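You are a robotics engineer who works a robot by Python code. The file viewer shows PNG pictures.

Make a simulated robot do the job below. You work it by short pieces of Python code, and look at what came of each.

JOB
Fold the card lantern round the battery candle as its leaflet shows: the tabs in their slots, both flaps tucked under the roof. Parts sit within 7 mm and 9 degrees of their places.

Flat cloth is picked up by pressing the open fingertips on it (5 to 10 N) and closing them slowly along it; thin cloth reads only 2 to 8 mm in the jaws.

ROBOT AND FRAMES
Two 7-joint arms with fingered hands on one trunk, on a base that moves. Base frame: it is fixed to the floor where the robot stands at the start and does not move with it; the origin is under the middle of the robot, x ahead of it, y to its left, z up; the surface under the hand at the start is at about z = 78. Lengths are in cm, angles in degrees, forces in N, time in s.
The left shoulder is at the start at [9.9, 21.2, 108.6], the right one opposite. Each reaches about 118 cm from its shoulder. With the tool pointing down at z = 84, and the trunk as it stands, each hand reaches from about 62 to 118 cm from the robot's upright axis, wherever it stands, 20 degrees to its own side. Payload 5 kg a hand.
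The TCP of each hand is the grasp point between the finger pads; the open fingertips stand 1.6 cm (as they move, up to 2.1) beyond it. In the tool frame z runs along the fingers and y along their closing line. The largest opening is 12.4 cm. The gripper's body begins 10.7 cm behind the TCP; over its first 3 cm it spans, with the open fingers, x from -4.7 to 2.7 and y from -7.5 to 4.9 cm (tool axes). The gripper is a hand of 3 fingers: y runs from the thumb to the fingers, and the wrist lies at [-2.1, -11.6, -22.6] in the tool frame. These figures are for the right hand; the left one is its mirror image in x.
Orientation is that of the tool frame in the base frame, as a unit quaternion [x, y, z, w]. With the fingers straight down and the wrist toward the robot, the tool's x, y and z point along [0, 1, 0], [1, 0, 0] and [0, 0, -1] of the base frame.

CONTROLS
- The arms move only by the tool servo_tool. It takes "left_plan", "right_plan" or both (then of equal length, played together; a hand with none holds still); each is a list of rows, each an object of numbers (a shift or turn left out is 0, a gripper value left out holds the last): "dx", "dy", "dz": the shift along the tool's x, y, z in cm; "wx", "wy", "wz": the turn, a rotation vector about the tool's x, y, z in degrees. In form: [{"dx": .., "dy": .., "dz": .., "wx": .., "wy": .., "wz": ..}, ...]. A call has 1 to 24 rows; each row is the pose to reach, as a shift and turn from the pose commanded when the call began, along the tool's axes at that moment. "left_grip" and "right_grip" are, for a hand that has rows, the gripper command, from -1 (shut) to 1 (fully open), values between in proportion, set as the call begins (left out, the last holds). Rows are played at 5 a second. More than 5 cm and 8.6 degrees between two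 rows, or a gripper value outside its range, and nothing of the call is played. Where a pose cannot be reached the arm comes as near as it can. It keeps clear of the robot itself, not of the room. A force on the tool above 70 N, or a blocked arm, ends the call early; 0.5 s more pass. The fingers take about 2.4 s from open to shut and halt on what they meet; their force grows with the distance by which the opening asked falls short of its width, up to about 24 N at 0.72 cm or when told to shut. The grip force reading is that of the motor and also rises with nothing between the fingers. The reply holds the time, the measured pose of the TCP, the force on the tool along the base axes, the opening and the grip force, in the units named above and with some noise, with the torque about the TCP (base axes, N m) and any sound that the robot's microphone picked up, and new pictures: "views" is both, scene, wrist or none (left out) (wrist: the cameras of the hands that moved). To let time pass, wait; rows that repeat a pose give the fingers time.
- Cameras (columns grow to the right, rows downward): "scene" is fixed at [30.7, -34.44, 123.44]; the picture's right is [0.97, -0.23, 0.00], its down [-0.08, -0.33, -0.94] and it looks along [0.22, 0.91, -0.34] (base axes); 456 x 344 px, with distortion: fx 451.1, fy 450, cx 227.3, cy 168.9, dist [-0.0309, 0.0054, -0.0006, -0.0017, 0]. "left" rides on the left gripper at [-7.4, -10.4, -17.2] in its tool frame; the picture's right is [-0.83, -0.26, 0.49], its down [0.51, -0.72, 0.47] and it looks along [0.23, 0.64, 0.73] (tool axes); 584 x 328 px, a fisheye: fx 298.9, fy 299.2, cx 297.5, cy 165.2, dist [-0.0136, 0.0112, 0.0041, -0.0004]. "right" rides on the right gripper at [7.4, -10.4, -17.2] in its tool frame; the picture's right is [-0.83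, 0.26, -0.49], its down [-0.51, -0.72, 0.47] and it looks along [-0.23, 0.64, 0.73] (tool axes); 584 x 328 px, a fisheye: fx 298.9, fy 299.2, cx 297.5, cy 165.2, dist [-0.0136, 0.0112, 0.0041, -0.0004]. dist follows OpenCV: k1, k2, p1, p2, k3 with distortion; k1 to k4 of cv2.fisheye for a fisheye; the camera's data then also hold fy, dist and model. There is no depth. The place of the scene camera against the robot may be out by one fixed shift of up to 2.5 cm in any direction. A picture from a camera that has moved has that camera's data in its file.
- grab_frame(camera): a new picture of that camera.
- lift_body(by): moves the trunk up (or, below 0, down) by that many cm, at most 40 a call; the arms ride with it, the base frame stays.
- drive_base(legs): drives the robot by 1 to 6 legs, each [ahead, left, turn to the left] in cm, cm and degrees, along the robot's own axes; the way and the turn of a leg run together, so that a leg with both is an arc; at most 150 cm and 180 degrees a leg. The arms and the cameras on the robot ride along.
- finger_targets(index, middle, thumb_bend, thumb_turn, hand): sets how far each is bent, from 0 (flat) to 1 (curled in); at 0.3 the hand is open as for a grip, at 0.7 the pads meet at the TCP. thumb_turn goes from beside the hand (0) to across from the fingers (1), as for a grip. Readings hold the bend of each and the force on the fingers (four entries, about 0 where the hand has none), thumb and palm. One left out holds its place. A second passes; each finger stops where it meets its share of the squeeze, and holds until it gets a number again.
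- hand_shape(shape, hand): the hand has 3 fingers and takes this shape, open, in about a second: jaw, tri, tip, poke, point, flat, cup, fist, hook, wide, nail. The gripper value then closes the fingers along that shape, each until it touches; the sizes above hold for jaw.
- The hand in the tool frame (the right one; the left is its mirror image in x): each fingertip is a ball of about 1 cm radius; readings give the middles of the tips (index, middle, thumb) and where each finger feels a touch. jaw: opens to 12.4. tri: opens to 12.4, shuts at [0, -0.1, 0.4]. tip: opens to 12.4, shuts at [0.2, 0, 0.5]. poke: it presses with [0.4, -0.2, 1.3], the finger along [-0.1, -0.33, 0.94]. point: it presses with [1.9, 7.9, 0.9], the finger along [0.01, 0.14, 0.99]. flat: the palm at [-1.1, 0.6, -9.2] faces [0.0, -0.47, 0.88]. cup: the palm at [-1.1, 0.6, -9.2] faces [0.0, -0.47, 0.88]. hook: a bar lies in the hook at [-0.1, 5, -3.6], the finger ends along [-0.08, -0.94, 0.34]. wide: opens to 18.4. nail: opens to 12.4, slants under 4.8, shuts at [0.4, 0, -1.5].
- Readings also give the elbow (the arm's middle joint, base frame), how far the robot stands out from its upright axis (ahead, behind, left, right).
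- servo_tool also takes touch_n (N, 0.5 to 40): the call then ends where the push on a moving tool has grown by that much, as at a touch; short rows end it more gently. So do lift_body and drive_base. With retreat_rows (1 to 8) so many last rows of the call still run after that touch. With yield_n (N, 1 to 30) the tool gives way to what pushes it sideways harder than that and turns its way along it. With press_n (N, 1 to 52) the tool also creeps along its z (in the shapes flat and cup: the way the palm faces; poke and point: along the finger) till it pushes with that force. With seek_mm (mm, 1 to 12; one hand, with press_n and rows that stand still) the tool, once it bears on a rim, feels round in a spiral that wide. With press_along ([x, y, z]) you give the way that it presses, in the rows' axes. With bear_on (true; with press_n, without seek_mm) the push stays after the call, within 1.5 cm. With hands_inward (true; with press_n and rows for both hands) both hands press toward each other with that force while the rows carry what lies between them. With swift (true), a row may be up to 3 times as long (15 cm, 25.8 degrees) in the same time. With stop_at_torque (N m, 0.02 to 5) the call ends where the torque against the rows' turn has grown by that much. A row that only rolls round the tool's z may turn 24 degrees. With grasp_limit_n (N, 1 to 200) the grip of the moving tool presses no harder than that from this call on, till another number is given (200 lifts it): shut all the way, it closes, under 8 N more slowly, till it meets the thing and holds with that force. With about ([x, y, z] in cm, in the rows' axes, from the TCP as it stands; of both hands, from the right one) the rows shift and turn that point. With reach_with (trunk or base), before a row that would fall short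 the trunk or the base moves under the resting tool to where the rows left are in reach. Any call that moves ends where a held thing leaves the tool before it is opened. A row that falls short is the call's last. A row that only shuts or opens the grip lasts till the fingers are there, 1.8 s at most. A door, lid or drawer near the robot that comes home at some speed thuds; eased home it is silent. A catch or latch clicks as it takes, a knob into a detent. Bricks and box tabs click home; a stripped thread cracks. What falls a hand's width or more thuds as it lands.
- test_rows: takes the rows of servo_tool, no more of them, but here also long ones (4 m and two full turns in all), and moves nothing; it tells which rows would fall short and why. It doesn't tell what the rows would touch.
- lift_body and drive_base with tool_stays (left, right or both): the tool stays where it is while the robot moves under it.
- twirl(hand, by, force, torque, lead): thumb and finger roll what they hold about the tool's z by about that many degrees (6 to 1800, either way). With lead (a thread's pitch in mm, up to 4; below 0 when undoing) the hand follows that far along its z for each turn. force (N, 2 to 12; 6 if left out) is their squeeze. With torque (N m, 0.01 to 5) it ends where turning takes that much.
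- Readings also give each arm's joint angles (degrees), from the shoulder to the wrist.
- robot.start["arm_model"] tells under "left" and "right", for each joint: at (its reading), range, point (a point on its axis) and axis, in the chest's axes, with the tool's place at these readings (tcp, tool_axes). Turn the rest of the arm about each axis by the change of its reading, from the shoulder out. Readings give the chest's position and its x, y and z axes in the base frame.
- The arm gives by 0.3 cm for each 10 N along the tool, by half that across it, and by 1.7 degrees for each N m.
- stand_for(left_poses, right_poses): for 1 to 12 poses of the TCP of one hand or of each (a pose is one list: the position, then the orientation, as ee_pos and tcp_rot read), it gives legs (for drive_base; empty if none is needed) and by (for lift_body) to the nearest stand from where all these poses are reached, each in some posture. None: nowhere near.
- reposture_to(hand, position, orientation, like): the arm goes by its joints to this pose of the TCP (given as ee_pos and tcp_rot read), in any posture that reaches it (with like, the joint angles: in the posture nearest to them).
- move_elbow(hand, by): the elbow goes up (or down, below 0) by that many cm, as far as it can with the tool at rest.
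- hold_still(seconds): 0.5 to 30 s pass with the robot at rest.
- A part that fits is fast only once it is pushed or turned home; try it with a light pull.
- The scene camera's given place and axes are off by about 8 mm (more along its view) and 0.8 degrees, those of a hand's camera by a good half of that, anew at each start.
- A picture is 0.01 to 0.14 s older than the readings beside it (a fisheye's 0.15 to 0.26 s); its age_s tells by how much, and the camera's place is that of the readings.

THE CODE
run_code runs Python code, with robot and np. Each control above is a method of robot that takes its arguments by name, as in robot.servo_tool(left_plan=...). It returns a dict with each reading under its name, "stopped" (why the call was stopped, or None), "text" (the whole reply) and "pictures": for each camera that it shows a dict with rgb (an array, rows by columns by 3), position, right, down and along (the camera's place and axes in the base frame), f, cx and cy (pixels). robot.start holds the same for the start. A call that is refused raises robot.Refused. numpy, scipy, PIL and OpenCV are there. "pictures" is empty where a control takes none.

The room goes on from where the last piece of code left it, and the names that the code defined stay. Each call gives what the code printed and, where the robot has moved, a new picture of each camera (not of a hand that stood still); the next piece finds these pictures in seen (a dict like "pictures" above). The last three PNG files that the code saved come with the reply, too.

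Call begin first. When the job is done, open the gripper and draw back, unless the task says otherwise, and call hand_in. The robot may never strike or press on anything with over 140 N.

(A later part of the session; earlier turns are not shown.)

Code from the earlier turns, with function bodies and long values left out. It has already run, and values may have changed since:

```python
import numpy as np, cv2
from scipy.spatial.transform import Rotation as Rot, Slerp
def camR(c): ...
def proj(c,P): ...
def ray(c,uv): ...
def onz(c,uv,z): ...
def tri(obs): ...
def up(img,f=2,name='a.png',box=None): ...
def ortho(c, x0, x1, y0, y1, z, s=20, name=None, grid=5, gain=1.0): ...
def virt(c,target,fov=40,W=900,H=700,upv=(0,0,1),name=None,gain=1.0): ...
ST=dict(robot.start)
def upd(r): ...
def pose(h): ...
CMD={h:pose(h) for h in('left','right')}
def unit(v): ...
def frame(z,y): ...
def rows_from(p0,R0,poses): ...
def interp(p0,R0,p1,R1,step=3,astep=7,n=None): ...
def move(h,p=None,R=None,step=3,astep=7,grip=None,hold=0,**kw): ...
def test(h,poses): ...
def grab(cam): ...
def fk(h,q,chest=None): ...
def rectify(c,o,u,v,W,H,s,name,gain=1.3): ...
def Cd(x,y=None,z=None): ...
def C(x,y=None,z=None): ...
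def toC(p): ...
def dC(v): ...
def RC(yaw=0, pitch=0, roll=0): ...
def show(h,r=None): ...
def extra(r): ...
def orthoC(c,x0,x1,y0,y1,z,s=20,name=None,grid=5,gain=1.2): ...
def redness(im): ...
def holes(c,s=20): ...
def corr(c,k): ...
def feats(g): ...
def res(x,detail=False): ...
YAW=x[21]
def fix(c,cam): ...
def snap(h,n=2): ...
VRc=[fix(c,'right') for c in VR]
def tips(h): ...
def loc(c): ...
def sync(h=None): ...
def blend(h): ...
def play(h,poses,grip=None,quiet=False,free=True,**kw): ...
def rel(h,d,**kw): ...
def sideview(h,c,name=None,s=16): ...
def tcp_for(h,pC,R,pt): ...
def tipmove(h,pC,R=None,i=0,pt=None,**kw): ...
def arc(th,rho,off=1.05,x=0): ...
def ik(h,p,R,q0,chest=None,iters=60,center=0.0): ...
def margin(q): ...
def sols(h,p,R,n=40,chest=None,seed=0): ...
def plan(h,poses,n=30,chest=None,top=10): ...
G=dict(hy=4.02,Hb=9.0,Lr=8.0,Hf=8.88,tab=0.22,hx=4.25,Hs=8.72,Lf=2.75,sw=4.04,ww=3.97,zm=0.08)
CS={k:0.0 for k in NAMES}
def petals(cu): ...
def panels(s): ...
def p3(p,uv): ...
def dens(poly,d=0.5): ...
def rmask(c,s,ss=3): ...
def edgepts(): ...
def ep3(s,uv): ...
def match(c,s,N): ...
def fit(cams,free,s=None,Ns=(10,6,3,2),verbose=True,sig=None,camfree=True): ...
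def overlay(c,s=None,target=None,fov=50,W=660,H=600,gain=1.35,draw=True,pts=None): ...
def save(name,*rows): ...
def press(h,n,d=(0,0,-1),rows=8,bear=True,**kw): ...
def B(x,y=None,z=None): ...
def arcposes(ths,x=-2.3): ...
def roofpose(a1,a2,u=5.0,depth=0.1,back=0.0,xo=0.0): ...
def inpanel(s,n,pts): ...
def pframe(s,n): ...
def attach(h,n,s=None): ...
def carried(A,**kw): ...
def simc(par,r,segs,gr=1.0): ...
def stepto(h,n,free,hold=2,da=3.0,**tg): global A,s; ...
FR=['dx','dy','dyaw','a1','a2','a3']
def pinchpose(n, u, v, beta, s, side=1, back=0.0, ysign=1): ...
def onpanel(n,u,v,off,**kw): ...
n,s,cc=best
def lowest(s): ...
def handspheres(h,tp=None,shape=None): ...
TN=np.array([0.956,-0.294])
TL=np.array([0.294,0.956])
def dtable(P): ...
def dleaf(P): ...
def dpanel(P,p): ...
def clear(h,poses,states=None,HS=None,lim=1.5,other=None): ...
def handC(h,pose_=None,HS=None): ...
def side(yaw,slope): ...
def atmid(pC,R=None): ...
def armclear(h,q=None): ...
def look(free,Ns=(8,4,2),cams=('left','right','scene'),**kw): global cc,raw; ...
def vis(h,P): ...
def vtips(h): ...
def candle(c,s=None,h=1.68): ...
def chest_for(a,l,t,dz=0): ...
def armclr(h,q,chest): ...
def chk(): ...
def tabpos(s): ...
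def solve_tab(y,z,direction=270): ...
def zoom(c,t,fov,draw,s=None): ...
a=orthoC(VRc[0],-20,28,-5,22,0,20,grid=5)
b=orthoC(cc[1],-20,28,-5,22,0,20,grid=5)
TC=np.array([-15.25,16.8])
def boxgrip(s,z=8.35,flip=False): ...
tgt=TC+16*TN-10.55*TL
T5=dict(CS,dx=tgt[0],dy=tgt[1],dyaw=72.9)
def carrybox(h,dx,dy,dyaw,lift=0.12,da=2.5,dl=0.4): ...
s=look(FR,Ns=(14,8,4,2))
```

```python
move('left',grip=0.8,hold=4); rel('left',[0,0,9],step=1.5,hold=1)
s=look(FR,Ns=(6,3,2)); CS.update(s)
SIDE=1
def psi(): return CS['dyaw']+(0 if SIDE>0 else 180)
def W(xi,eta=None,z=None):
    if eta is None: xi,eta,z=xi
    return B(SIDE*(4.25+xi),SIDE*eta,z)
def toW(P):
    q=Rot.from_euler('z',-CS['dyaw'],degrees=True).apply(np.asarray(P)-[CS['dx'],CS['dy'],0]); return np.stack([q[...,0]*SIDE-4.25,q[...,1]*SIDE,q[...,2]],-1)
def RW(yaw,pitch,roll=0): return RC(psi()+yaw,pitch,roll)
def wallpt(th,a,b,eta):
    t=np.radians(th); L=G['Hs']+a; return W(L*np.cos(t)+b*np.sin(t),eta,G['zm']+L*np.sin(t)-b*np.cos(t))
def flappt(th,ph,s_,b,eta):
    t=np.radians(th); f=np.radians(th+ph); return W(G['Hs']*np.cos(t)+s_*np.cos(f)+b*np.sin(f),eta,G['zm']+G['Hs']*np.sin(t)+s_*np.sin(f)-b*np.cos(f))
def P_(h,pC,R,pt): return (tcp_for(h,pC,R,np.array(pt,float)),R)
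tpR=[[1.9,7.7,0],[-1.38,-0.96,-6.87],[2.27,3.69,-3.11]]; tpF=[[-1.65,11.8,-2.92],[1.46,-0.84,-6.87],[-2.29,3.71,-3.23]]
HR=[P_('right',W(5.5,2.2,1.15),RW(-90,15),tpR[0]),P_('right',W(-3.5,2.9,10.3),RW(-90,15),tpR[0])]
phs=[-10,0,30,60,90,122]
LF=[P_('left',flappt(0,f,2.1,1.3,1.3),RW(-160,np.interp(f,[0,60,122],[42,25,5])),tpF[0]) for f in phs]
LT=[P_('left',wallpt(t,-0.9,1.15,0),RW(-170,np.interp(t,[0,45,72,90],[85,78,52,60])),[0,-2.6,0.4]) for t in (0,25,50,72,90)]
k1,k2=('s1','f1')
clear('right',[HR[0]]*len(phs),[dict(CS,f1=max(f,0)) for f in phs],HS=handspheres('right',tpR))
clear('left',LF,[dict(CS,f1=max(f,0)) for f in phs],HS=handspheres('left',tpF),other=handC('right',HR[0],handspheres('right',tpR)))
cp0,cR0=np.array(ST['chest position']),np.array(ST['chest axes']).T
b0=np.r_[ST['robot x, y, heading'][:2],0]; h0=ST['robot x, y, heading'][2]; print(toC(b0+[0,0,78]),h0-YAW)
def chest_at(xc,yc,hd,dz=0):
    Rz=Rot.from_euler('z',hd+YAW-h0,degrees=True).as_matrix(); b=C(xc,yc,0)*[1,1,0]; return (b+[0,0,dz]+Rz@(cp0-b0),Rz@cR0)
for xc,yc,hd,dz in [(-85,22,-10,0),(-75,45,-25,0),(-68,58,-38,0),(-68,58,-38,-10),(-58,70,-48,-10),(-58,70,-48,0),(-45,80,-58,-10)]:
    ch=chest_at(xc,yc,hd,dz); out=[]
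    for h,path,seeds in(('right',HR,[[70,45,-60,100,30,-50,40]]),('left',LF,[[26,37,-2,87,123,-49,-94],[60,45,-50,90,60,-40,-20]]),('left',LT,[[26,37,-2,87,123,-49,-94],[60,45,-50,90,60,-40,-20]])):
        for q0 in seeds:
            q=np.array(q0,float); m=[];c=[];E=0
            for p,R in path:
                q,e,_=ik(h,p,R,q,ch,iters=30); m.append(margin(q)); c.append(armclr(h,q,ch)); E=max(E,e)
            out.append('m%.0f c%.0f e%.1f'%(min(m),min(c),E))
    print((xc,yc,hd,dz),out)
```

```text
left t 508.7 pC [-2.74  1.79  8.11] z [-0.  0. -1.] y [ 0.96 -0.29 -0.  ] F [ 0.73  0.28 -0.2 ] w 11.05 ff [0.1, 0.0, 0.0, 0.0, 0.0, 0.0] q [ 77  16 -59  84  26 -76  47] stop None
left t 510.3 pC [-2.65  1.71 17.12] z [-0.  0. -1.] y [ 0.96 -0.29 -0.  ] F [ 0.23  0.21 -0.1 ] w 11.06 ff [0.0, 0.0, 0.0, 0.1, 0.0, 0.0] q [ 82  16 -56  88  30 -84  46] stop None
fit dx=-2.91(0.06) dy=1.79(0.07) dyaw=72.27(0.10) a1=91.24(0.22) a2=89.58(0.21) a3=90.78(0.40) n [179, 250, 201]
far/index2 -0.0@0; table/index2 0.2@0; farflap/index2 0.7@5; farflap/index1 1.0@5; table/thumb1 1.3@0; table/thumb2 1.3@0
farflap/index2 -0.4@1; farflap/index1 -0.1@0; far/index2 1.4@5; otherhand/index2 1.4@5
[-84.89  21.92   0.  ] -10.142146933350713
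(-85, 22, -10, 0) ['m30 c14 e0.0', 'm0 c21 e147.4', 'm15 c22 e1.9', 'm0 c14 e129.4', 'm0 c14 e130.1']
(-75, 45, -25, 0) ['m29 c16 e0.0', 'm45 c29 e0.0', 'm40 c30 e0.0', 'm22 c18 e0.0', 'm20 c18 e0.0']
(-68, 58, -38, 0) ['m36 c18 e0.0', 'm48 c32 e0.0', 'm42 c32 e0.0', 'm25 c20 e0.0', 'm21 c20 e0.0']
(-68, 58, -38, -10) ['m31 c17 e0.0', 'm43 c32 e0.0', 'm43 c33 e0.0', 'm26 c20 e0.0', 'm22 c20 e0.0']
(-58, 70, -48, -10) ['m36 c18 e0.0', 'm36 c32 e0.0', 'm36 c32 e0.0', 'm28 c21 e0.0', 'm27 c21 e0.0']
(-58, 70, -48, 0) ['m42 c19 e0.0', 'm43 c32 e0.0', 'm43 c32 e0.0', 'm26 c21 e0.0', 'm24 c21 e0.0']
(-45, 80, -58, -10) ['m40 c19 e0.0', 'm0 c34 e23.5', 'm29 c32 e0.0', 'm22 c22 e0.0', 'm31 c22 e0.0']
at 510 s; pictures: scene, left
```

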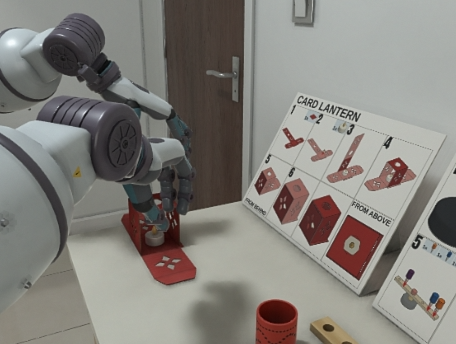

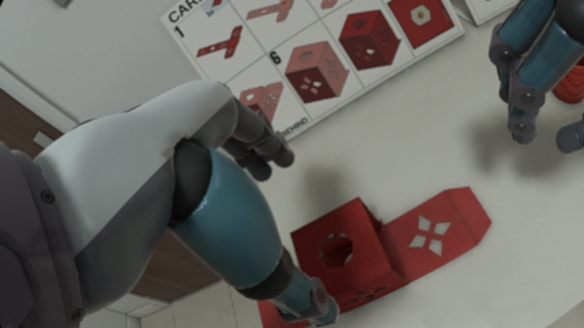

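```python
rel('right',[0,0,4],quiet=True); rel('left',[-6,4,3],quiet=True)
r=upd(robot.drive_base(legs=[[9.2,34.1,0],[0,0,-25]])); extra(r); sync(); print(ST['robot x, y, heading'],toC(np.r_[ST['robot x, y, heading'][:2],78]))
move('left',C(W(20,2,18)),RW(-150,15),hold=1); print(armclear('left'))
upd(robot.hand_shape(shape='point',hand='right')); upd(robot.hand_shape(shape='point',hand='left')); upd(robot.hold_still(seconds=2))
upd(robot.finger_targets(index=0,hand='left')); upd(robot.hold_still(seconds=3))
print(ST['left_fingertips'],ST['right_fingertips'])
tipmove('right',W(5.5,5,15),RW(-90,15),hold=1)
tipmove('right',W(5.5,2.6,5),RW(-90,15),hold=2); print(armclear('right'))
s=look(FR,Ns=(10,6,3,2)); CS.update(s)
save('a.png',[overlay(cc[1],s,W(3,0,3),55,pts=vtips('right')),overlay(cc[0],s,W(3,0,3),55,pts=vtips('right'))])
```

```text
[-47.23, 61.58, -6.1] [-69.8   54.37   0.  ]
left t 519.3 pC [ 2.49 25.54 18.16] z [ 0.06 -0.25 -0.97] y [ 0.2  -0.94  0.26] F [-0.23  0.82 -0.5 ] w 11.06 ff [0.0, 0.0, 0.0, 0.0, 0.0, 0.1] q [ 68  53 -46 107  67 -49  -1] stop None
{'table': 41.1, 'leaf': 51.1, 'cup': 74.0, 'scenecam': 115.6, 'elbow': array([-12.,  84.,  29.])}
[[-1.41, 10.55, -1.69], [1.42, -0.93, -6.97], [-2.29, 3.79, -3.34]] [[1.93, 7.73, 0.02], [-1.44, -0.91, -6.96], [2.3, 3.67, -3.2]]
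right t 531.4 pC [-12.72  13.05  13.09] z [ 0.25 -0.08 -0.97] y [ 0.92 -0.29  0.26] F [ 0.01 -0.81 -0.1 ] w 0.0 ff [0.1, 0.0, 0.1, 0.0, 0.1, 0.0] q [ 56  29 -45 118  14 -75  38] stop None
right t 532.9 pC [-10.02  12.06   2.94] z [ 0.25 -0.08 -0.97] y [ 0.92 -0.3   0.26] F [ 0.36  0.03 -0.6 ] w 0.0 ff [0.0, 0.2, 0.0, 0.1, 0.1, 0.0] q [ 52  27 -47 108   9 -63  39] stop None
{'table': 18.3, 'leaf': 50.5, 'cup': 44.8, 'scenecam': 73.1, 'elbow': array([-69.,   5.,  12.])}
fit dx=-2.96(0.06) dy=1.70(0.07) dyaw=72.25(0.10) a1=91.01(0.23) a2=89.43(0.26) a3=91.07(0.45) n [211, 112, 282]
at 533 s; pictures: scene, right, left, a.png
```

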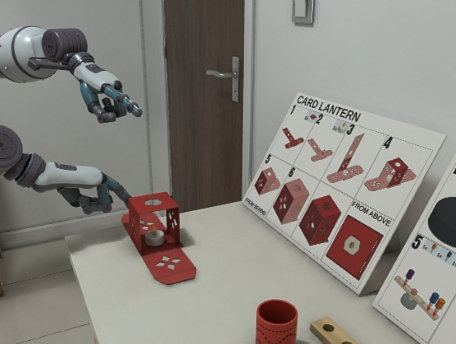

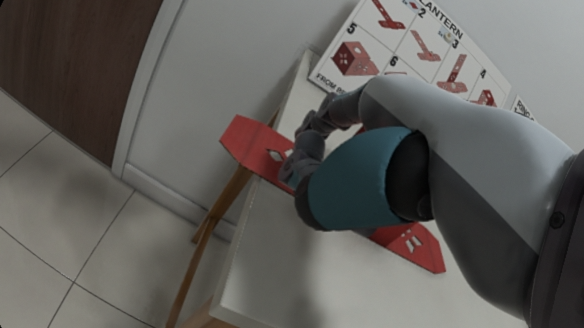

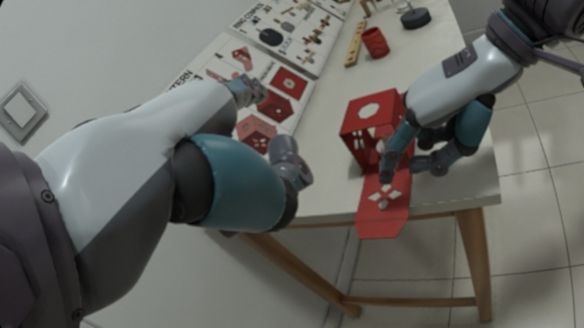

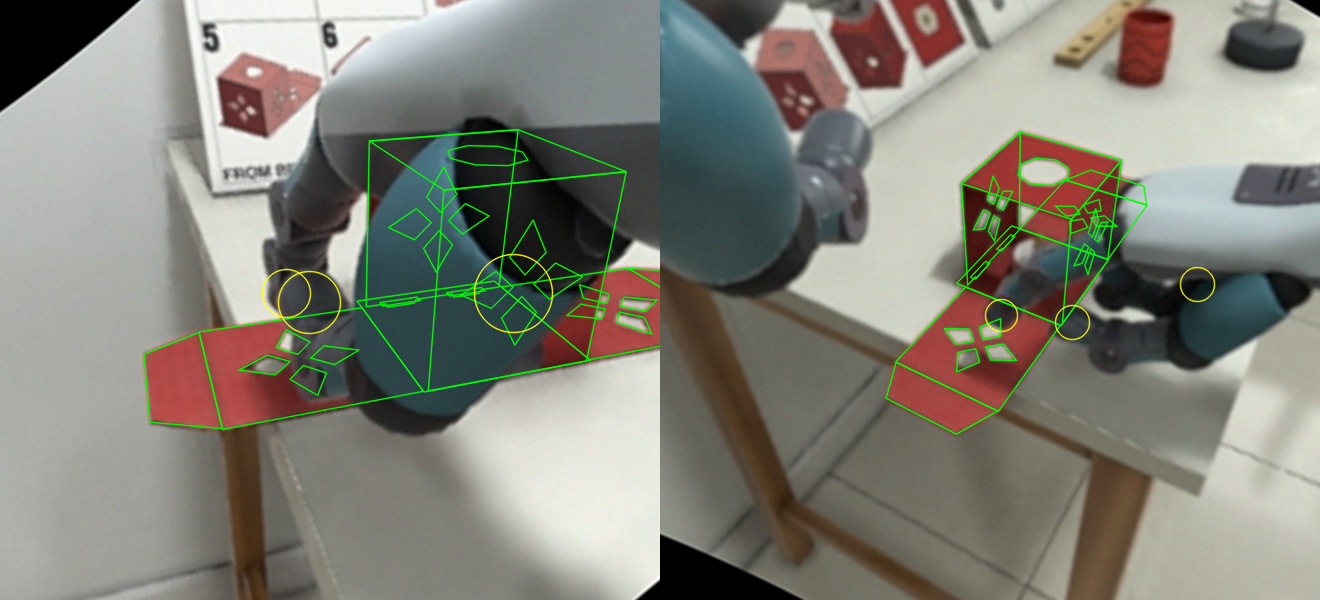

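```python
tipmove('right',W(5.55,2.4,1.9),step=1,hold=1,quiet=True)
press('right',10); print(toW(tips('right')))
upd(robot.hold_still(seconds=1)); ptF=np.array(ST['left_fingertips'][0]); print(ptF)
def flapposes(phs,s_=2.05,b=1.3,eta=1.5): return [P_('left',flappt(0,f,s_,b,eta),RW(-160,np.interp(f,[0,60,122],[36,22,5])),ptF) for f in phs]
tipmove('left',W(18,3,2),RW(-160,36),quiet=True)
tipmove('left',W(15,2,-3),RW(-160,36),step=1.5,quiet=True)
tipmove('left',W(10.9,1.5,-2.8),RW(-160,36),step=1,hold=1); print(armclear('left'))
play('left',flapposes(list(np.arange(-24,61,4))+[60,60]),free=False)
FS=['dx','dy','dyaw','s1','f1']
s=look(FS,Ns=(10,6,3,2),f1=58); print(toW(vtips('left'))); show('right')
save('a.png',[overlay(cc[1],s,W(8,0,2),35,pts=vtips('left')),overlay(cc[0],s,W(8,0,2),45,pts=vtips('left'))])
```

```text
>> right_touch: [[1.84, 7.71, 0.65], -, -]
right t 536.3 pC [-9.88 12.18 -1.36] z [ 0.27 -0.08 -0.96] y [ 0.91 -0.3   0.28] F [-0.83 -0.46  9.7 ] w 0.0 ff [8.5, 0.0, 0.0, 0.0, 0.0, 0.1] q [ 49  26 -48 104   6 -57  40] stop None
[[ 5.51  2.31  1.04]
 [ 2.14 12.63  5.05]
 [ 5.89  7.16  2.77]]
[-1.56 11.62 -2.62]
   >> right_touch: [[1.91, 7.55, 0.71], -, -]
left t 542.8 pC [  1.47  24.57 -12.5 ] z [ 0.02 -0.58 -0.81] y [ 0.03 -0.81  0.59] F [0.48 0.65 0.2 ] w 6.31 ff [0.0, 0.0, 0.0, 0.0, 0.1, 0.1] q [ 42  32 -31  74 116 -36 -88] stop None
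{'table': 28.4, 'leaf': 40.2, 'cup': 74.3, 'scenecam': 128.7, 'elbow': array([-26.,  79.,  11.])}
   >> left_touch: [[-2.06, 11.63, -2.68], -, -] | right_touch: [[1.91, 7.59, 0.57], -, -]
left t 548.1 pC [ 1.44 26.51 -5.62] z [ 0.02 -0.37 -0.93] y [ 0.04 -0.93  0.37] F [ 0.28  0.3  -1.6 ] w 5.93 ff [1.5, 0.0, 0.0, 0.0, 0.1, 0.0] q [ 53  47 -50  88  94 -29 -48] stop None
fit dx=-2.95(0.07) dy=1.63(0.08) dyaw=72.22(0.11) s1=-0.19(0.25) f1=32.92(1.66) n [127, 54, 274]
[[11.43  1.52  0.41]
 [24.52  3.28  0.55]
 [17.86  4.78 -1.07]]
right t 548.1 pC [-9.84 12.25 -1.34] z [ 0.28 -0.08 -0.96] y [ 0.91 -0.29  0.29] F [ 0.78 -0.66  9.5 ] w 0.0 ff [9.4, 0.0, 0.0, 0.0, 0.0, 0.1] q [ 49  26 -48 104   5 -56  40] stop None
at 548 s; pictures: scene, right, left, a.png
```

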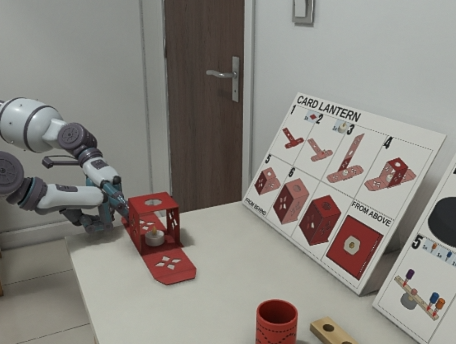

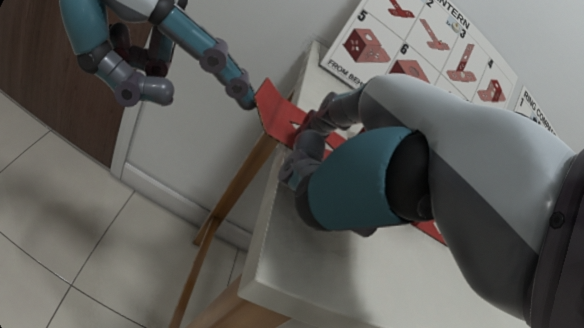

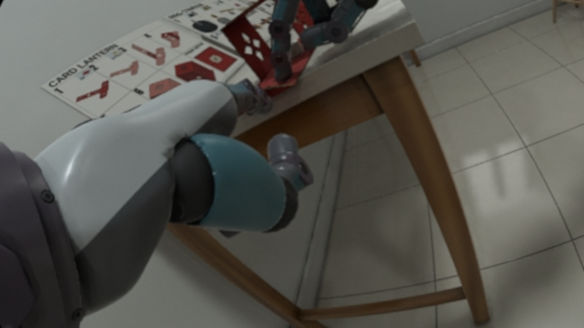

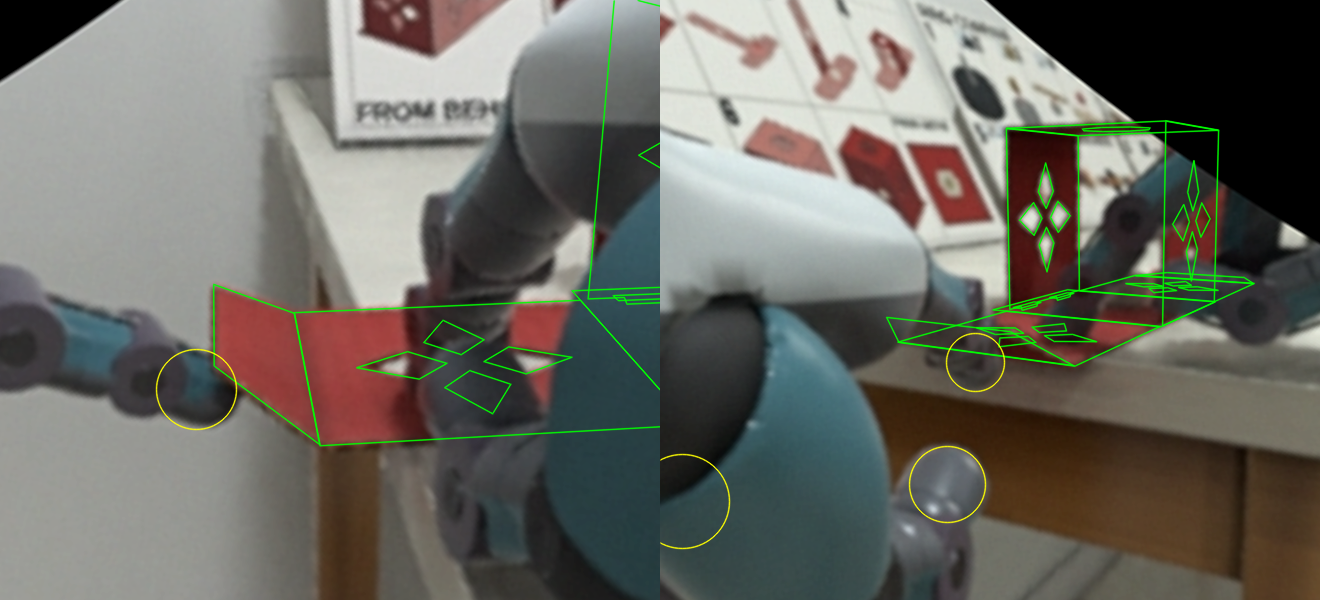

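```python
CS.update(s); CS.update(s1=0)
def flapstep(to,s_=2.0,b=0.9,eta=1.5,hold=2):
    global s
    k='f1' if SIDE>0 else 'f2'; ks='s1' if SIDE>0 else 's2'
    pt_=np.array(ST['left_fingertips'][0]); f0=CS[k]
    p,R=CMD['left']; t0=toC(p+R.apply(pt_)); ps=[]; n=max(3,int(abs(to-f0)/4))
    d0=t0-flappt(0,f0,s_,b,eta)
    for t in np.arange(1,n+1)/n:
        f=f0+(to-f0)*t; Rn=RW(-160,np.interp(f,[0,60,122],[36,22,5])); Rr=R*Rot.from_rotvec((R.inv()*Rn).as_rotvec()*t)
        ps.append(P_('left',flappt(0,f,s_,b,eta)+d0*(1-t),Rr,pt_))
    play('left',ps+[ps[-1]]*hold,free=False)
    s=look(['dx','dy','dyaw',ks,k],Ns=(10,6,3,2),**{k:to}); CS.update(s); print(toW(vtips('left'))[0],ST['left_fingertips'][0])
flapstep(65); flapstep(92)
save('a.png',[overlay(cc[1],s,W(8,0,2),35,pts=vtips('left')),overlay(cc[1],s,W(8,0,2),35,draw=False)])
```

```text
>> left_touch: [[-2.22, 12.23, -2.01], -, -] | right_touch: [[1.94, 7.45, 0.66], -, -]
left t 551.3 pC [ 1.14 25.69 -4.23] z [ 0.01 -0.35 -0.94] y [ 0.04 -0.94  0.35] F [ 0.32  1.19 -0.8 ] w 6.08 ff [1.4, 0.1, 0.1, 0.0, 0.0, 0.0] q [ 55  47 -51  90  90 -30 -43] stop None
fit dx=-2.94(0.06) dy=1.60(0.07) dyaw=72.15(0.11) s1=-0.27(0.25) f1=95.81(1.67) n [143, 67, 276]
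[10.3   1.67  1.85] [-1.59, 11.24, -2.24]
   >> left_touch: [[-2.24, 12.23, -2.14], -, -] | right_touch: [[1.92, 7.57, 0.76], -, -]
left t 552.6 pC [ 1.02 25.74 -2.51] z [ 0.01 -0.23 -0.97] y [ 0.04 -0.97  0.23] F [-0.18  0.9   0.1 ] w 6.14 ff [1.2, 0.0, 0.1, 0.0, 0.1, 0.0] q [ 61  48 -55  92  80 -36 -30] stop None
fit dx=-2.91(0.06) dy=1.69(0.07) dyaw=72.17(0.11) s1=-0.58(0.26) f1=103.51(0.81) n [153, 68, 279]
[9.57 1.6  2.35] [-1.55, 11.22, -2.31]
at 553 s; pictures: scene, left, a.png
```

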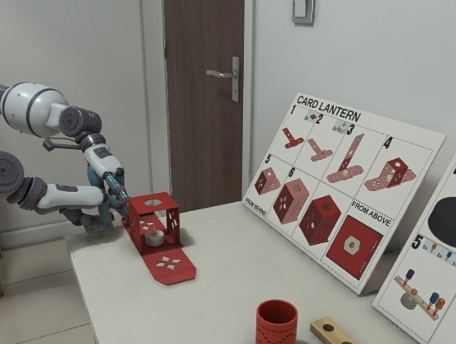

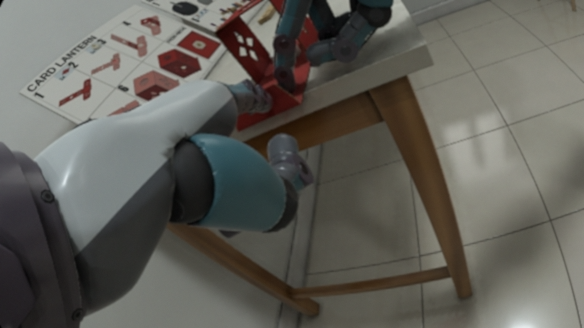

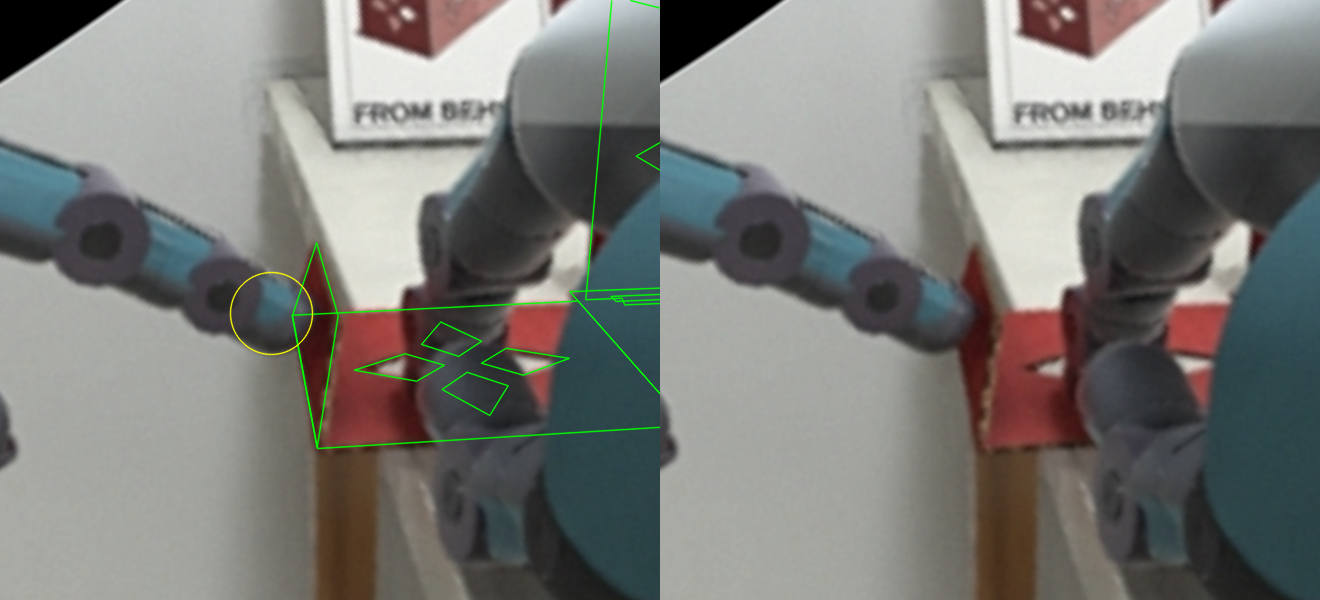

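```python
CS.update(s1=0)
flapstep(118,s_=1.9,b=1.36)
i1=[overlay(cc[1],s,W(8,0,2),35,pts=vtips('left')),overlay(cc[1],s,W(8,0,2),35,draw=False)]
upd(robot.hold_still(seconds=3))
tipmove('left',W(12,1.5,3.0),step=0.4,hold=1)
tipmove('left',W(16,4,8),RW(-160,12),hold=1)
s=look(FS,Ns=(12,8,4,2),f1=90); CS.update(s)
save('a.png',i1,[overlay(cc[1],s,W(8,0,2),35),overlay(cc[0],s,W(8,0,2),35)])
```

```text
>> left_touch: [[-1.98, 12.37, -2.34], -, -] | right_touch: [[1.88, 7.48, 0.62], -, -]
left t 554.2 pC [ 0.89 25.86 -1.14] z [ 0.   -0.11 -0.99] y [ 0.04 -0.99  0.11] F [0.28 1.33 0.1 ] w 6.65 ff [0.6, 0.0, 0.1, 0.0, 0.0, 0.1] q [ 65  47 -58  93  74 -44 -21] stop None
fit dx=-2.96(0.06) dy=1.65(0.07) dyaw=72.26(0.10) s1=-0.51(0.26) f1=135.55(1.65) n [198, 64, 279]
[8.63 1.47 3.33] [-1.8, 11.88, -3.12]
   >> right_touch: [[1.82, 7.53, 0.7], -, -]
left t 559.6 pC [ 1.49 29.12 -1.45] z [ 0.01 -0.11 -0.99] y [ 0.04 -0.99  0.11] F [0.06 0.31 0.5 ] w 6.7 ff [0.1, 0.0, 0.0, 0.0, 0.0, 0.0] q [ 64  50 -56  94  76 -44 -24] stop None
   >> right_touch: [[1.86, 7.51, 0.6], -, -]
left t 560.7 pC [ 0.55 33.13  2.74] z [ 0.01 -0.2  -0.98] y [ 0.04 -0.98  0.2 ] F [0.46 0.2  0.7 ] w 6.7 ff [0.1, 0.0, 0.0, 0.1, 0.0, 0.0] q [ 59  58 -52 102  82 -38 -27] stop None
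fit dx=-2.97(0.06) dy=1.61(0.07) dyaw=72.22(0.11) s1=-0.47(0.26) f1=79.49(2.03) n [233, 66, 275]
at 561 s; pictures: scene, right, left, a.png
```

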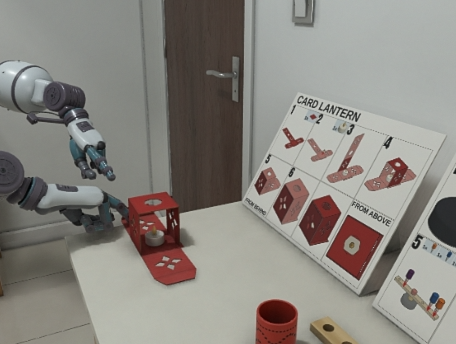

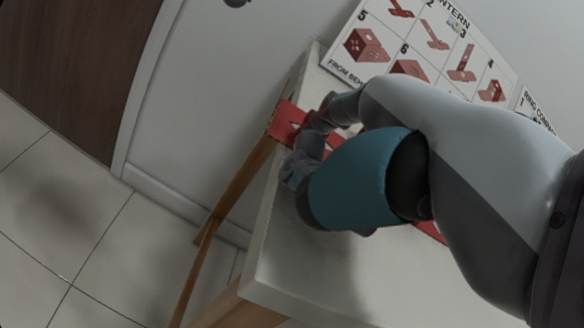

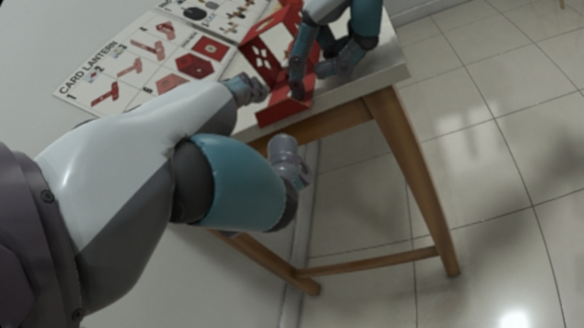

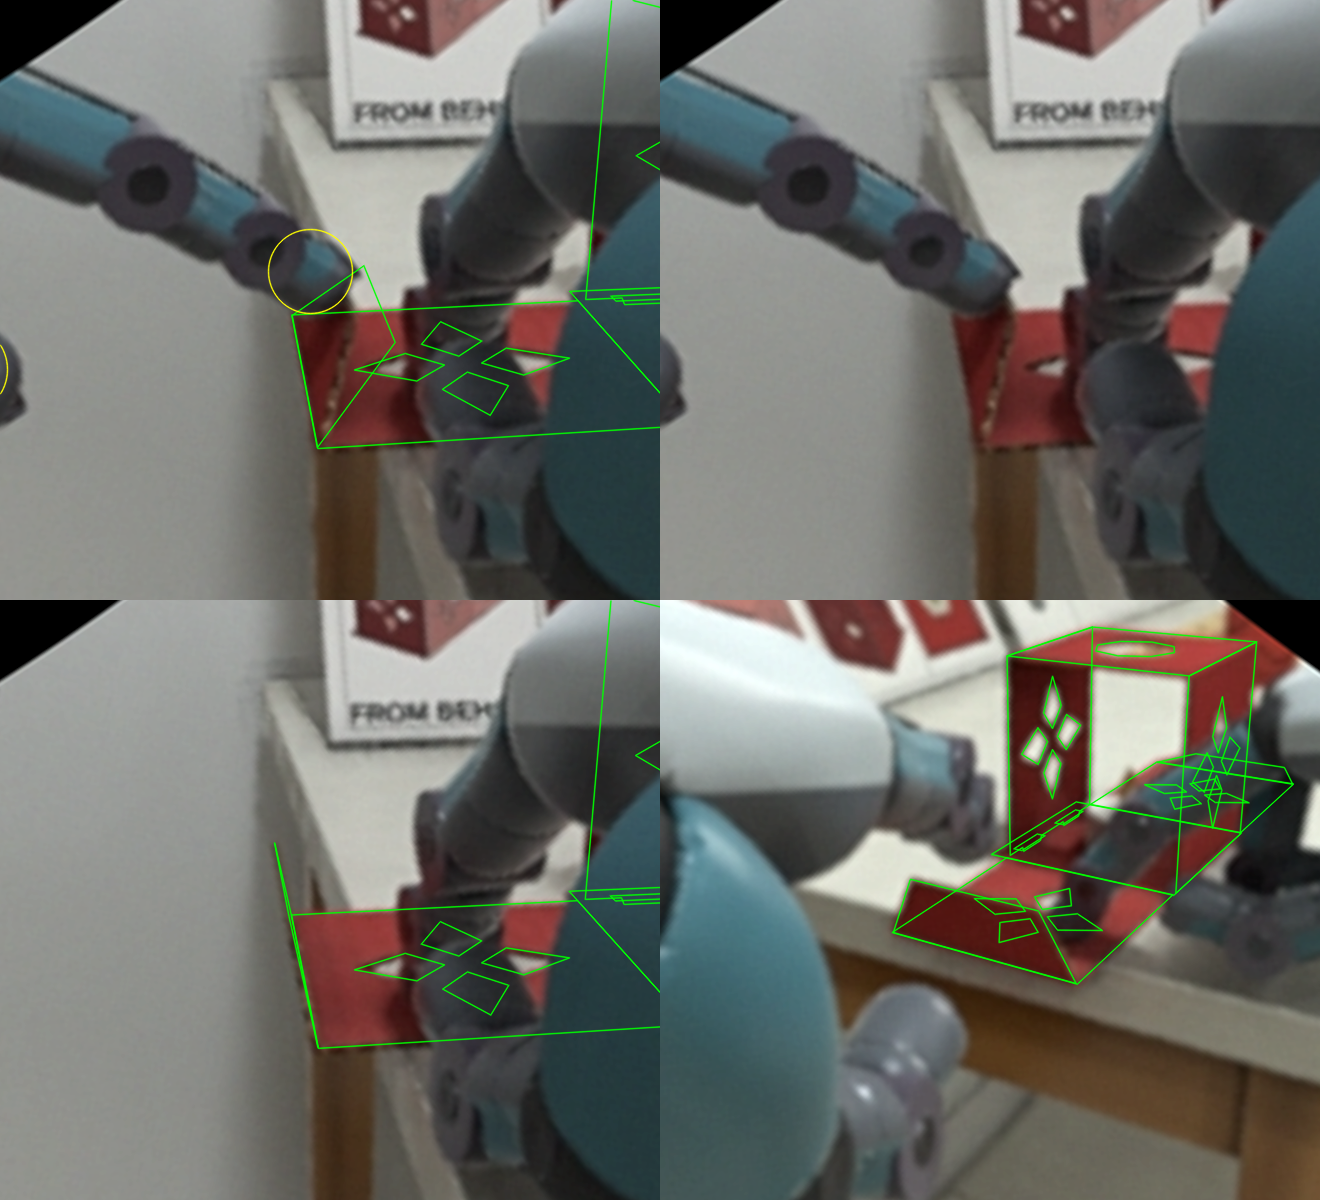

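```python
CS.update(s1=0)
def flapmarks(c,th=0,angs=(80,90,100,110,120,130),fov=22,tgt=None):
    v=virt(c,C(tgt if tgt is not None else flappt(th,90,1.0,0,2)),fov,660,600,gain=1.6); im=v['rgb'].copy()
    for a in angs:
        u=proj(v,C(flappt(th,a,G['Lf'],0,2.65))); cv2.circle(im,(int(u[0]),int(u[1])),2,(0,255,0),-1); cv2.putText(im,str(a),(int(u[0])-10,int(u[1])-8),0,.35,(0,255,255),1)
    u=proj(v,C(flappt(th,0,0,0,3.92))); cv2.circle(im,(int(u[0]),int(u[1])),2,(0,255,0),-1)
    return im
im0=flapmarks(cc[1])
ptF=np.array(ST['left_fingertips'][0]); Rf=RW(-160,0)
tipmove('left',flappt(0,75,1.4,2.4,1.0),Rf,step=1.5,hold=1,quiet=True)
play('left',[P_('left',flappt(0,f,1.4,1.3,1.0),Rf,ptF) for f in list(np.arange(72,117,4))+[116,116]],free=False)
s=look(['dx','dy','dyaw'],Ns=(3,2),f1=115); print(toW(vtips('left'))[0],ST['left_fingertips'][0])
save('a.png',[im0,flapmarks(cc[1])])
```

```text
>> left_touch: [[-2.4, 12.9, -2.93], -, -] | right_touch: [[1.92, 7.57, 0.7], -, -]
left t 565.8 pC [ 1.24 26.82 -1.09] z [ 0.  0. -1.] y [ 0.04 -1.   -0.  ] F [0.58 1.05 0.7 ] w 6.71 ff [1.3, 0.0, 0.0, 0.1, 0.0, 0.1] q [ 68  47 -59  93  71 -51 -18] stop None
fit dx=-2.91(0.06) dy=1.74(0.07) dyaw=72.26(0.10) n [145, 62, 275]
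[9.16 1.25 2.07] [-1.67, 11.91, -3.09]
at 566 s; pictures: scene, right, left, a.png
```

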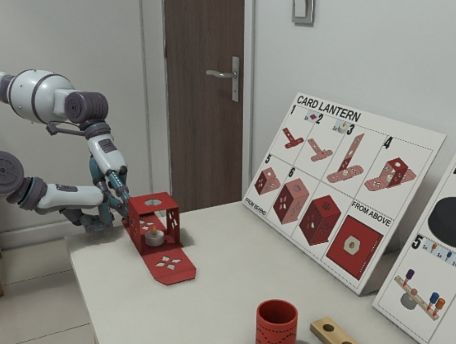

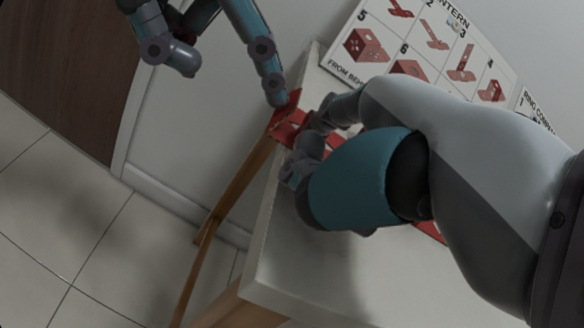

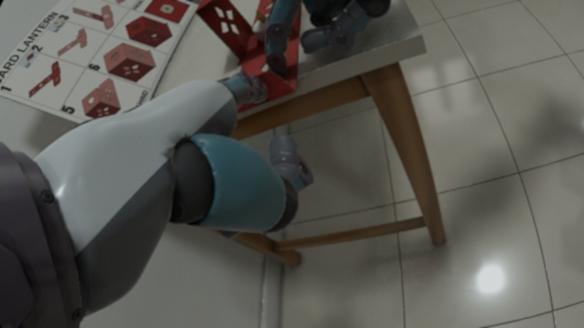

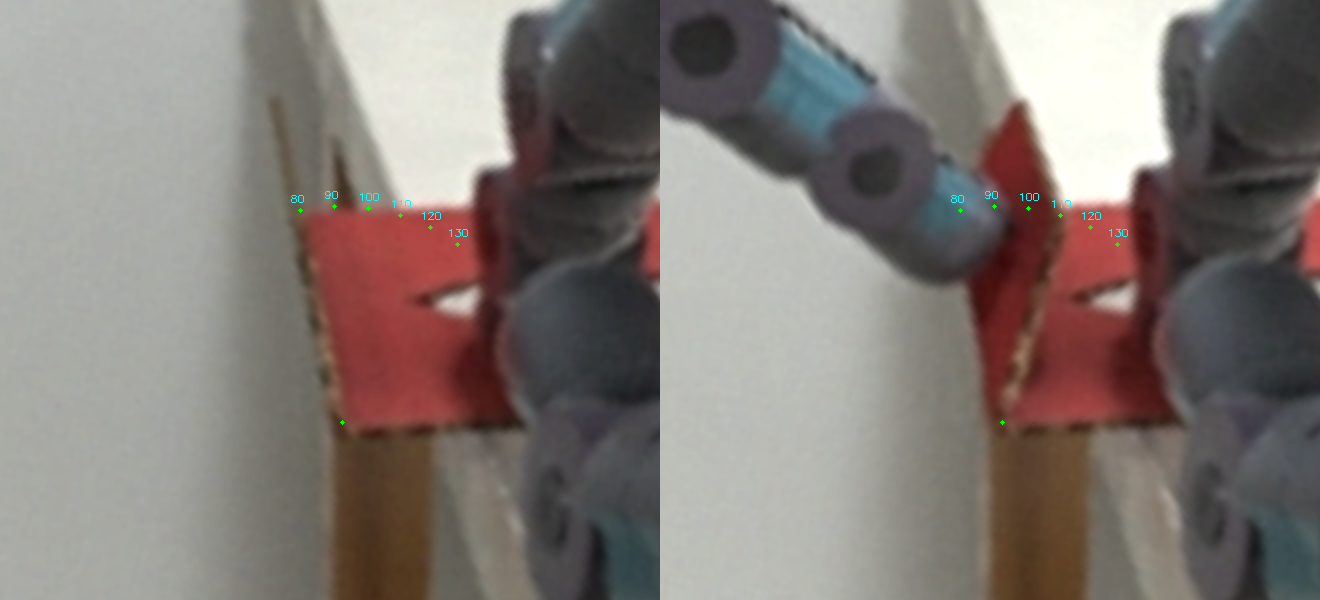

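```python
def Wd(xi,eta,z): return W(xi,eta,z)-W(0,0,0)
rel('left',Wd(-0.38,0,-0.16),step=0.12,hold=2,free=False)
s=look(['dx','dy','dyaw'],Ns=(3,2),f1=120); im0=flapmarks(cc[1])
upd(robot.hold_still(seconds=2.5))
rel('left',Wd(2.5,0,0.8),step=0.35,hold=1); tipmove('left',W(16,4,8),RW(-160,12),hold=1)
s=look(FS,Ns=(6,3,2),f1=90); CS.update(s)
save('a.png',[im0,flapmarks(cc[1])])
```

```text
>> left_touch: [[-2.33, 13.11, -3.26], -, -] | right_touch: [[1.87, 7.49, 0.58], -, -]
left t 568.2 pC [ 1.14 26.43 -1.19] z [ 0. -0. -1.] y [ 0.04 -1.    0.  ] F [ 0.67 -0.03  0.2 ] w 6.83 ff [1.1, 0.1, 0.0, 0.1, 0.0, 0.1] q [ 68  46 -59  92  71 -51 -18] stop None
fit dx=-2.96(0.06) dy=1.72(0.07) dyaw=72.28(0.10) n [149, 58, 275]
   >> right_touch: [[1.9, 7.64, 0.64], -, -]
left t 574.1 pC [ 1.89 28.67 -0.48] z [ 0.  0. -1.] y [ 0.04 -1.   -0.  ] F [ 0.69  0.42 -0.2 ] w 6.85 ff [0.0, 0.1, 0.0, 0.1, 0.1, 0.1] q [ 68  48 -58  94  73 -51 -20] stop None
   >> right_touch: [[1.9, 7.53, 0.59], -, -]
left t 575.4 pC [ 0.66 33.41  2.15] z [ 0.01 -0.21 -0.98] y [ 0.04 -0.98  0.21] F [ 0.28 -0.73  0.6 ] w 6.67 ff [0.0, 0.0, 0.0, 0.0, 0.0, 0.1] q [ 59  58 -53 101  84 -38 -28] stop None
fit dx=-2.97(0.06) dy=1.66(0.07) dyaw=72.17(0.11) s1=-0.48(0.25) f1=96.90(0.78) n [216, 73, 275]
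at 575 s; pictures: scene, right, left, a.png
```

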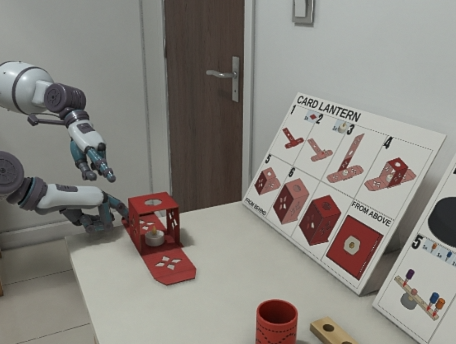

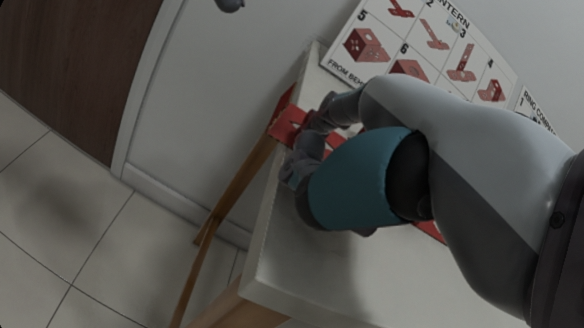

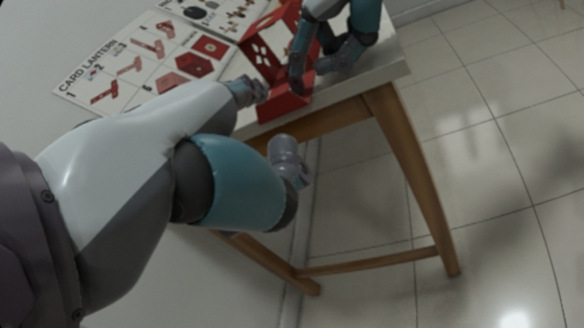

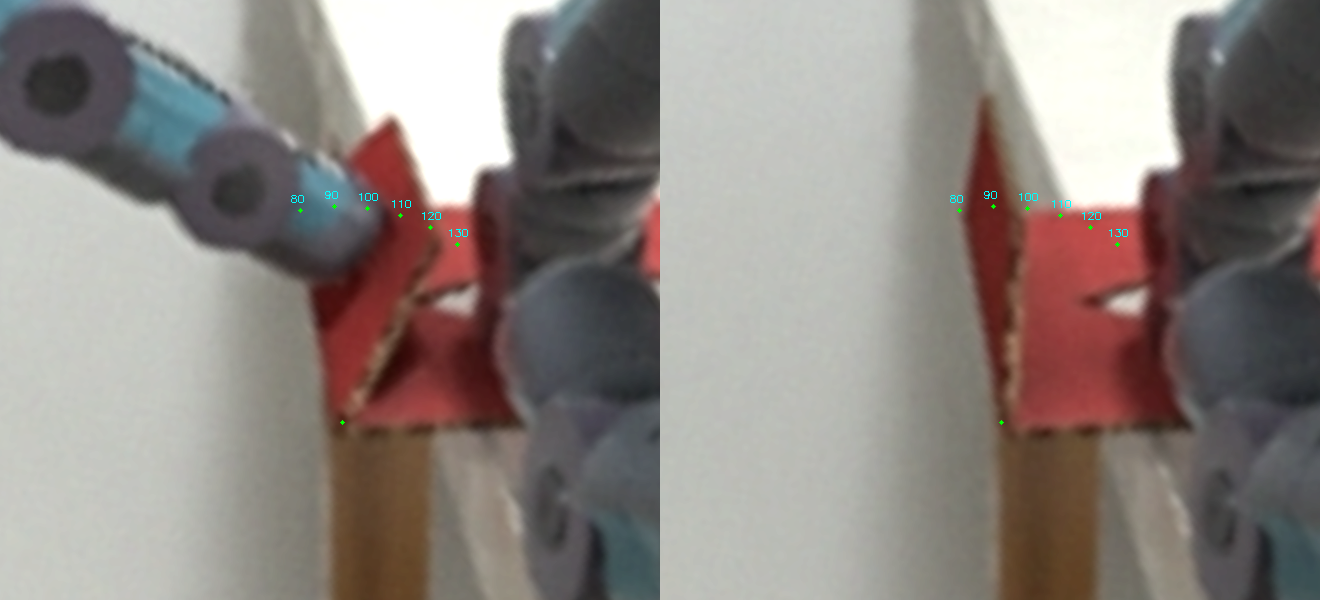

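```python
def unpress(h):
    press(h,1,rows=6,bear=False,quiet=True); sync(h); rel(h,[0,0,1.2],step=0.2,hold=1,quiet=True)
CS.update(s1=0,f1=95)
unpress('right')
tipmove('right',W(4,8,6),step=1.5,quiet=True); tipmove('right',W(1,8,14),quiet=True); tipmove('right',W(-3.5,3.0,12.5),hold=1)
tipmove('left',W(19,3,6),RW(-165,40),quiet=True)
upd(robot.hand_shape(shape='tip',hand='left')); upd(robot.hold_still(seconds=2.5)); move('left',grip=0.0,hold=8); print(ST['left_fingertips'])
s=look(FS+['a1'],Ns=(8,4,2)); CS.update(s); CS.update(s1=0,f1=95)
tipmove('right',W(-3.5,3.0,10.8),step=0.6,hold=1,quiet=True)
press('right',5); print(toW(tips('right')))
ptT=np.array(ST['left_fingertips'][2])
def liftpose(t,eta=0.0,b=1.15):
    R=RW(-172,np.interp(t,[0,40,68,90],[95,82,68,66])); return P_('left',wallpt(t,np.interp(t,[0,25,90],[-0.55,-1.2,-1.2]),b,eta),R,ptT)
ths=[-5,0,15,30,45,60,68,75,82,90]
clear('left',[liftpose(t) for t in ths],[dict(CS,s1=max(t,0)) for t in ths],other=handC('right'))
test('left',[liftpose(t) for t in ths]);
s=look(FS+['a1'],Ns=(4,2))
save('a.png',[overlay(cc[1],s,W(2,0,5),45,pts=vtips('right')),overlay(cc[0],s,W(2,0,4),45,pts=vtips('right'))])
```

```text
right t 583.1 pC [-13.18   3.61  10.27] z [ 0.25 -0.08 -0.97] y [ 0.92 -0.3   0.26] F [-0.09  0.05  0.1 ] w 0.0 ff [0.0, 0.0, 0.0, 0.0, 0.0, 0.0] q [ 56  35 -42 112  22 -64  34] stop None
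left t 592.0 pC [ 3.14 31.85 -3.29] z [-0.03 -0.64 -0.77] y [-0.04 -0.77  0.64] F [-0.7   0.39 -0.3 ] w 6.26 ff [0.0, 0.0, 0.0, 0.0, 0.1, 0.0] q [ 40  44 -29  82 128 -42 -90] stop None
[[-0.02, 4.1, 0.46], [1.35, -0.39, -5.69], [-0.07, -4.18, 0.37]]
fit dx=-3.13(0.06) dy=1.60(0.08) dyaw=73.21(0.10) s1=-0.33(0.21) f1=96.95(0.84) a1=91.07(0.23) n [221, 206, 279]
   >> right_touch: [[1.85, 7.7, 0.62], -, -]
right t 595.1 pC [-13.34   3.61   7.77] z [ 0.26 -0.08 -0.96] y [ 0.92 -0.3   0.27] F [ 0.6  -0.56  5.  ] w 0.0 ff [4.3, 0.1, 0.0, 0.0, 0.0, 0.1] q [ 53  35 -42 111  20 -61  34] stop None
[[-3.57  2.67 10.05]
 [-6.68 13.14 14.22]
 [-3.04  7.64 11.85]]
far/thumb2 -0.0@1; farflap/thumb2 0.1@1; table/thumb2 0.3@0; roof/thumb2 0.8@9
every row is in reach
left fingertips at the last pose, as now bent (base frame): [[36.8, 50.0, 93.1], [35.4, 57.5, 91.5], [35.6, 53.3, 85.6]]
fit dx=-3.11(0.06) dy=1.62(0.08) dyaw=73.19(0.10) s1=-0.05(0.21) f1=96.65(0.80) a1=91.14(0.23) n [219, 189, 273]
at 595 s; pictures: scene, right, left, a.png
```

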